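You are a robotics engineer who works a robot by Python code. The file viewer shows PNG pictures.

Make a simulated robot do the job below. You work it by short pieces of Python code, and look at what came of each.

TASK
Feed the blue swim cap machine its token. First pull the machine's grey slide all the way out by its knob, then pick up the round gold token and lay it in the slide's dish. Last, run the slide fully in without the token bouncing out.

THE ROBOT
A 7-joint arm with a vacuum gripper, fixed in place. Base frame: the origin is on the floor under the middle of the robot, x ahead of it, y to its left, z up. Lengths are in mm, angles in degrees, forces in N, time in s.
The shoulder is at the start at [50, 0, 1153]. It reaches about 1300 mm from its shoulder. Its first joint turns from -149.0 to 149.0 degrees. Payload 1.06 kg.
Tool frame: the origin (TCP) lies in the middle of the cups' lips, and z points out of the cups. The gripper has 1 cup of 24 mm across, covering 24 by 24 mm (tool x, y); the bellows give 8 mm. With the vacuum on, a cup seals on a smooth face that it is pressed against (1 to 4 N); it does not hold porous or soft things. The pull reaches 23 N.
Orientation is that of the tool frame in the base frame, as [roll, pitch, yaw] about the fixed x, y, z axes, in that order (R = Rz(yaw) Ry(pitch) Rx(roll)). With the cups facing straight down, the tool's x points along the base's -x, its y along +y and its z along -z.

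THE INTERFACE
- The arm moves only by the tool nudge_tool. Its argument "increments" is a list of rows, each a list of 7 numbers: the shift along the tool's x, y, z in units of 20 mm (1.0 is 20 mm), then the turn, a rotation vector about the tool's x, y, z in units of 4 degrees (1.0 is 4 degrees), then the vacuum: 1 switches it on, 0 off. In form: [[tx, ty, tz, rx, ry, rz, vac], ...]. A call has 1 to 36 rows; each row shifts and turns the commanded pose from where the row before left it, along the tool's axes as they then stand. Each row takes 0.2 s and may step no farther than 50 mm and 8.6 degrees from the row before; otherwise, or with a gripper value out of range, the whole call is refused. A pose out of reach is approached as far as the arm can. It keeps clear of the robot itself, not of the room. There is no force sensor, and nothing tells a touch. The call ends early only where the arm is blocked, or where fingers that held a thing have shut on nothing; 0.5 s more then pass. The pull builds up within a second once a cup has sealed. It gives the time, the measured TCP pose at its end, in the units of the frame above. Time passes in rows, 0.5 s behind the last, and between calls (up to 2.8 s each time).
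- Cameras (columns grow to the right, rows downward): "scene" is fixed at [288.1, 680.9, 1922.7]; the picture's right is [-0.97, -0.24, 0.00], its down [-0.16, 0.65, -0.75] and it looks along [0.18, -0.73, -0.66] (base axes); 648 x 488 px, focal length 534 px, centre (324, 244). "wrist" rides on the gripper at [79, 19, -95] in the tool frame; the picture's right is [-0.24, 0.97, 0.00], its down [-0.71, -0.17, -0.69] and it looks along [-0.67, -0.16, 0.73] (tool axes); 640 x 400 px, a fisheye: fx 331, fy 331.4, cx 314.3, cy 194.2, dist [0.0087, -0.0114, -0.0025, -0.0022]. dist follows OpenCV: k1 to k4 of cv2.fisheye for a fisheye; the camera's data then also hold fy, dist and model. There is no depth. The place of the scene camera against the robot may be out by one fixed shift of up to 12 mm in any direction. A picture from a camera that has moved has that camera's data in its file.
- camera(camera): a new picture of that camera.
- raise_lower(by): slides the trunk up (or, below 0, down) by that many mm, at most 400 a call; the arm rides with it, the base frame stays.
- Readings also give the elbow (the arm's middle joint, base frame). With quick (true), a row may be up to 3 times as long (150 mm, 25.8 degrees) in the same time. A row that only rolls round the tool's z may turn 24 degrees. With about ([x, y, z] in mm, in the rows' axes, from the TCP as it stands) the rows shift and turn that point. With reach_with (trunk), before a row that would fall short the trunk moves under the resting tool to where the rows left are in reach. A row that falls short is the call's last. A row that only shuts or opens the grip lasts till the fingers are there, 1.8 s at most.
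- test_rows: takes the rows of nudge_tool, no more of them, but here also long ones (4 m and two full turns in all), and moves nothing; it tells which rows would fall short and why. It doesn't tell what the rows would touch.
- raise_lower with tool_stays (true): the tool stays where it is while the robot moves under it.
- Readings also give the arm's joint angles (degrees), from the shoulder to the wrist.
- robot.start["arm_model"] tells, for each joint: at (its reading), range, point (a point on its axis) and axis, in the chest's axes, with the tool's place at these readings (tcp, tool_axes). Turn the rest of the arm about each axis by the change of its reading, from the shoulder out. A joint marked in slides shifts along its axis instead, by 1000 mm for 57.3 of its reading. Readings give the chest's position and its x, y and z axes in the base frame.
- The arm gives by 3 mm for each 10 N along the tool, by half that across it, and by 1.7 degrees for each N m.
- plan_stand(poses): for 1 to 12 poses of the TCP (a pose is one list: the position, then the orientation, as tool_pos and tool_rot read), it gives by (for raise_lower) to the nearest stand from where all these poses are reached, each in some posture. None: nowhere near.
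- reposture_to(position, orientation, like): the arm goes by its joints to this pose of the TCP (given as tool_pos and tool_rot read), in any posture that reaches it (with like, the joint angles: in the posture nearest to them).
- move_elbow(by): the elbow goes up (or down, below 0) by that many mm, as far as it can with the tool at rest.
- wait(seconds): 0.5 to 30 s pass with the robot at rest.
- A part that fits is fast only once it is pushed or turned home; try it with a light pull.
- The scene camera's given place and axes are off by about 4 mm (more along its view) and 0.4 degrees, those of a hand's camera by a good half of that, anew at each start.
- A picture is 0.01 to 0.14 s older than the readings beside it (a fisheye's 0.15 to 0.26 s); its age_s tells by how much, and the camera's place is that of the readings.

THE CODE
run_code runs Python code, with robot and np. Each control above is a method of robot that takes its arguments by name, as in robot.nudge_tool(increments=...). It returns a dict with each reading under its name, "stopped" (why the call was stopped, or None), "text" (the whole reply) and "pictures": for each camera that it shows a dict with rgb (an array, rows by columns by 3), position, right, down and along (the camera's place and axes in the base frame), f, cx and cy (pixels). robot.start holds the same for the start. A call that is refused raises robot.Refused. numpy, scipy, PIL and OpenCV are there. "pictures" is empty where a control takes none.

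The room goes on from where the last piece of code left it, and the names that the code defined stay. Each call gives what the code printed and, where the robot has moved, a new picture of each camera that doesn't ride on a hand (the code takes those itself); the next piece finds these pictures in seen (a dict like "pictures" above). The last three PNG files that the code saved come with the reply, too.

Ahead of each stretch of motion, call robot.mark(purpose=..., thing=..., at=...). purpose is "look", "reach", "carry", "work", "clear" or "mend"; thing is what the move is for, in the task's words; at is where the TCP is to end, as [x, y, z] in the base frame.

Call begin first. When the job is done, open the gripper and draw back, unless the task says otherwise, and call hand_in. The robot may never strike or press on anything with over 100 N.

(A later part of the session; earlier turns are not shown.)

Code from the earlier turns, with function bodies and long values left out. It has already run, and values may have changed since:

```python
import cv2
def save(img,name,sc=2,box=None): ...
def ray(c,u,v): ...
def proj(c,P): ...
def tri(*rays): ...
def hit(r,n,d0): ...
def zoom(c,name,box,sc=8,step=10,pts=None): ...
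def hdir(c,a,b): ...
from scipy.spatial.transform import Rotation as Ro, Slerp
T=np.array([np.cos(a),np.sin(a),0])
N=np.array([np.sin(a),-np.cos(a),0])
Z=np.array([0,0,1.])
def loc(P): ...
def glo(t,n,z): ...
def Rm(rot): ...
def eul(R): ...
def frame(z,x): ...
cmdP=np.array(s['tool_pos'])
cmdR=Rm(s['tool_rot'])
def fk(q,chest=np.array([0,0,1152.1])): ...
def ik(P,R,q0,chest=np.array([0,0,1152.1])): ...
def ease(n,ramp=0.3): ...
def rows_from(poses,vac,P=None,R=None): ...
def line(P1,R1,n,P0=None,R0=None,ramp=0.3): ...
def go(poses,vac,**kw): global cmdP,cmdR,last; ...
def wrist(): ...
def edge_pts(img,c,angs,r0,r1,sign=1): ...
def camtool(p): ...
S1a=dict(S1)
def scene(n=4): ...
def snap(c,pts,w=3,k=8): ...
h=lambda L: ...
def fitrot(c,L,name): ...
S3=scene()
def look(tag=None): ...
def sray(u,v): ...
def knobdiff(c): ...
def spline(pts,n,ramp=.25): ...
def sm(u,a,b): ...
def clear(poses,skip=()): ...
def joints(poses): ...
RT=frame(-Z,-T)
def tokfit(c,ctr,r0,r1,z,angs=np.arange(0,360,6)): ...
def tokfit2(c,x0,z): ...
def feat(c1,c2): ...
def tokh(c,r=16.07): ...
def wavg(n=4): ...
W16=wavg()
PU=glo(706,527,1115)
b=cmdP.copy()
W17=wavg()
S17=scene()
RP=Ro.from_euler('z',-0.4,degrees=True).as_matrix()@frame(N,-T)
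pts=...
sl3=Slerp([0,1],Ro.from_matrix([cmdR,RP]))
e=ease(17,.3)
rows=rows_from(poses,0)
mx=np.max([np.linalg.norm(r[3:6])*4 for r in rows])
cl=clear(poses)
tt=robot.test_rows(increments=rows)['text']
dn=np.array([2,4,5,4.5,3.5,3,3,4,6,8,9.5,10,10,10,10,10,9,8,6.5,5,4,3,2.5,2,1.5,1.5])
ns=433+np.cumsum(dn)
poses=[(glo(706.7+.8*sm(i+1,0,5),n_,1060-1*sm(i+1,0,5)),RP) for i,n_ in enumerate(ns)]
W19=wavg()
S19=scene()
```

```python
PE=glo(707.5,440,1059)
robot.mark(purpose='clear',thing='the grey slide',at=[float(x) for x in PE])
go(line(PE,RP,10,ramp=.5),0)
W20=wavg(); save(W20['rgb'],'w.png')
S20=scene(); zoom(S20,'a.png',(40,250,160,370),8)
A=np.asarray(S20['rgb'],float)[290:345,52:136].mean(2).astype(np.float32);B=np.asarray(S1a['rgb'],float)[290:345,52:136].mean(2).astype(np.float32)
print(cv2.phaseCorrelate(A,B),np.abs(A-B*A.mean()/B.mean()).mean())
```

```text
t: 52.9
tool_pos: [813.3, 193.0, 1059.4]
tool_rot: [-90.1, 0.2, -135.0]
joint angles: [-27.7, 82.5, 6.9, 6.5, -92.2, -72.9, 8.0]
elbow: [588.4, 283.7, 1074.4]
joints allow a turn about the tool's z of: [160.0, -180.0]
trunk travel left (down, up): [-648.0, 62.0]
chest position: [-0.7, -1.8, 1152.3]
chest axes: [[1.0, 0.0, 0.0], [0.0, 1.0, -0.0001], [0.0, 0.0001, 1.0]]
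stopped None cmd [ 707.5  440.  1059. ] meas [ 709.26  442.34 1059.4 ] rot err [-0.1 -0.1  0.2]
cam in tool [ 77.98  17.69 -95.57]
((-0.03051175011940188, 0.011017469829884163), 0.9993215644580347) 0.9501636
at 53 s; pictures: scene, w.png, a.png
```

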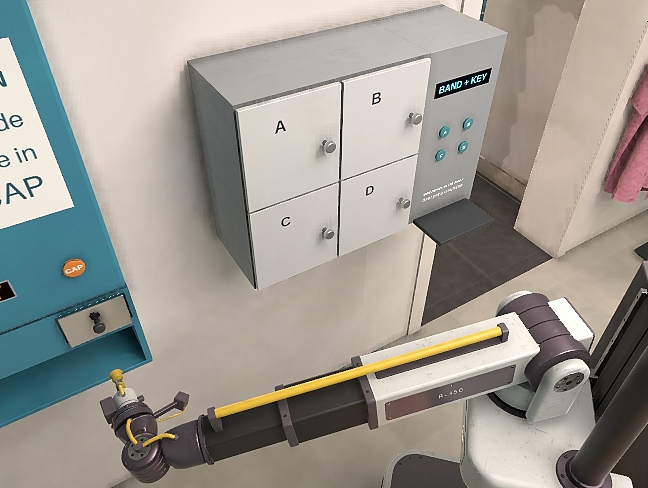

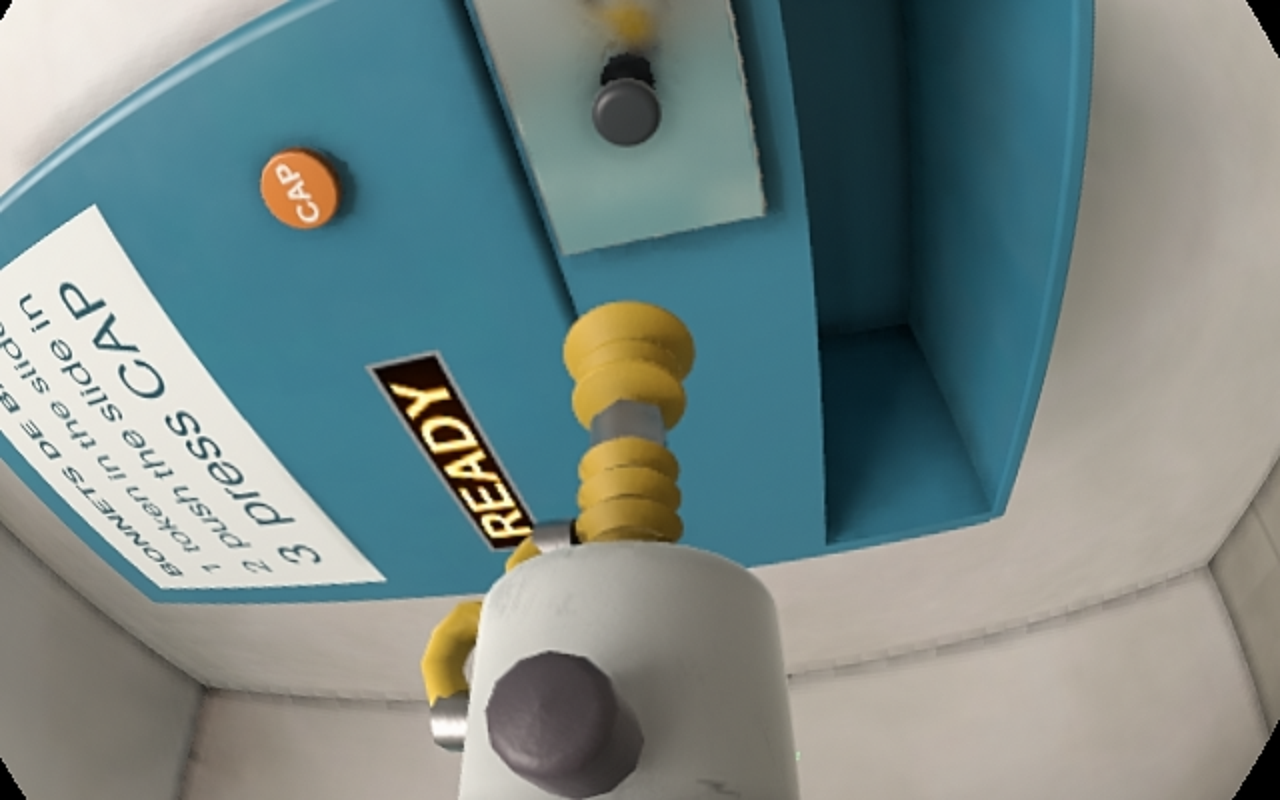

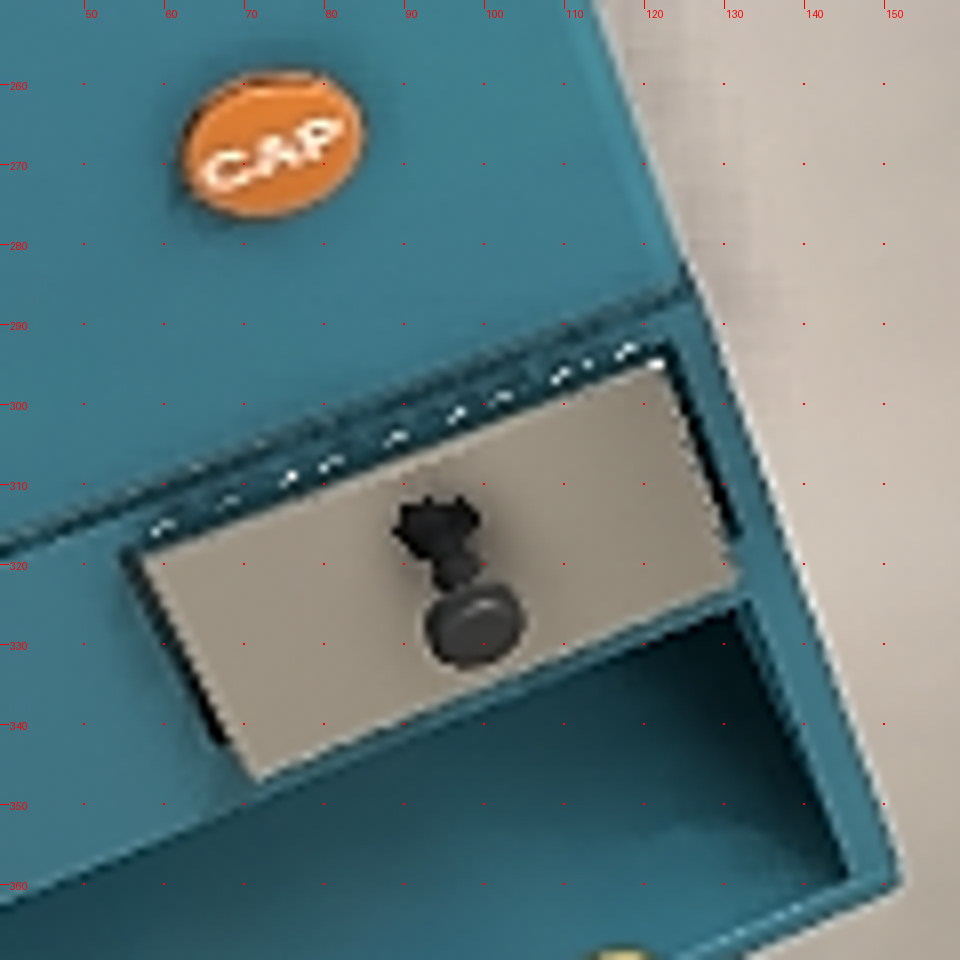

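Request:
hand_in()

```text
Handed in.
```

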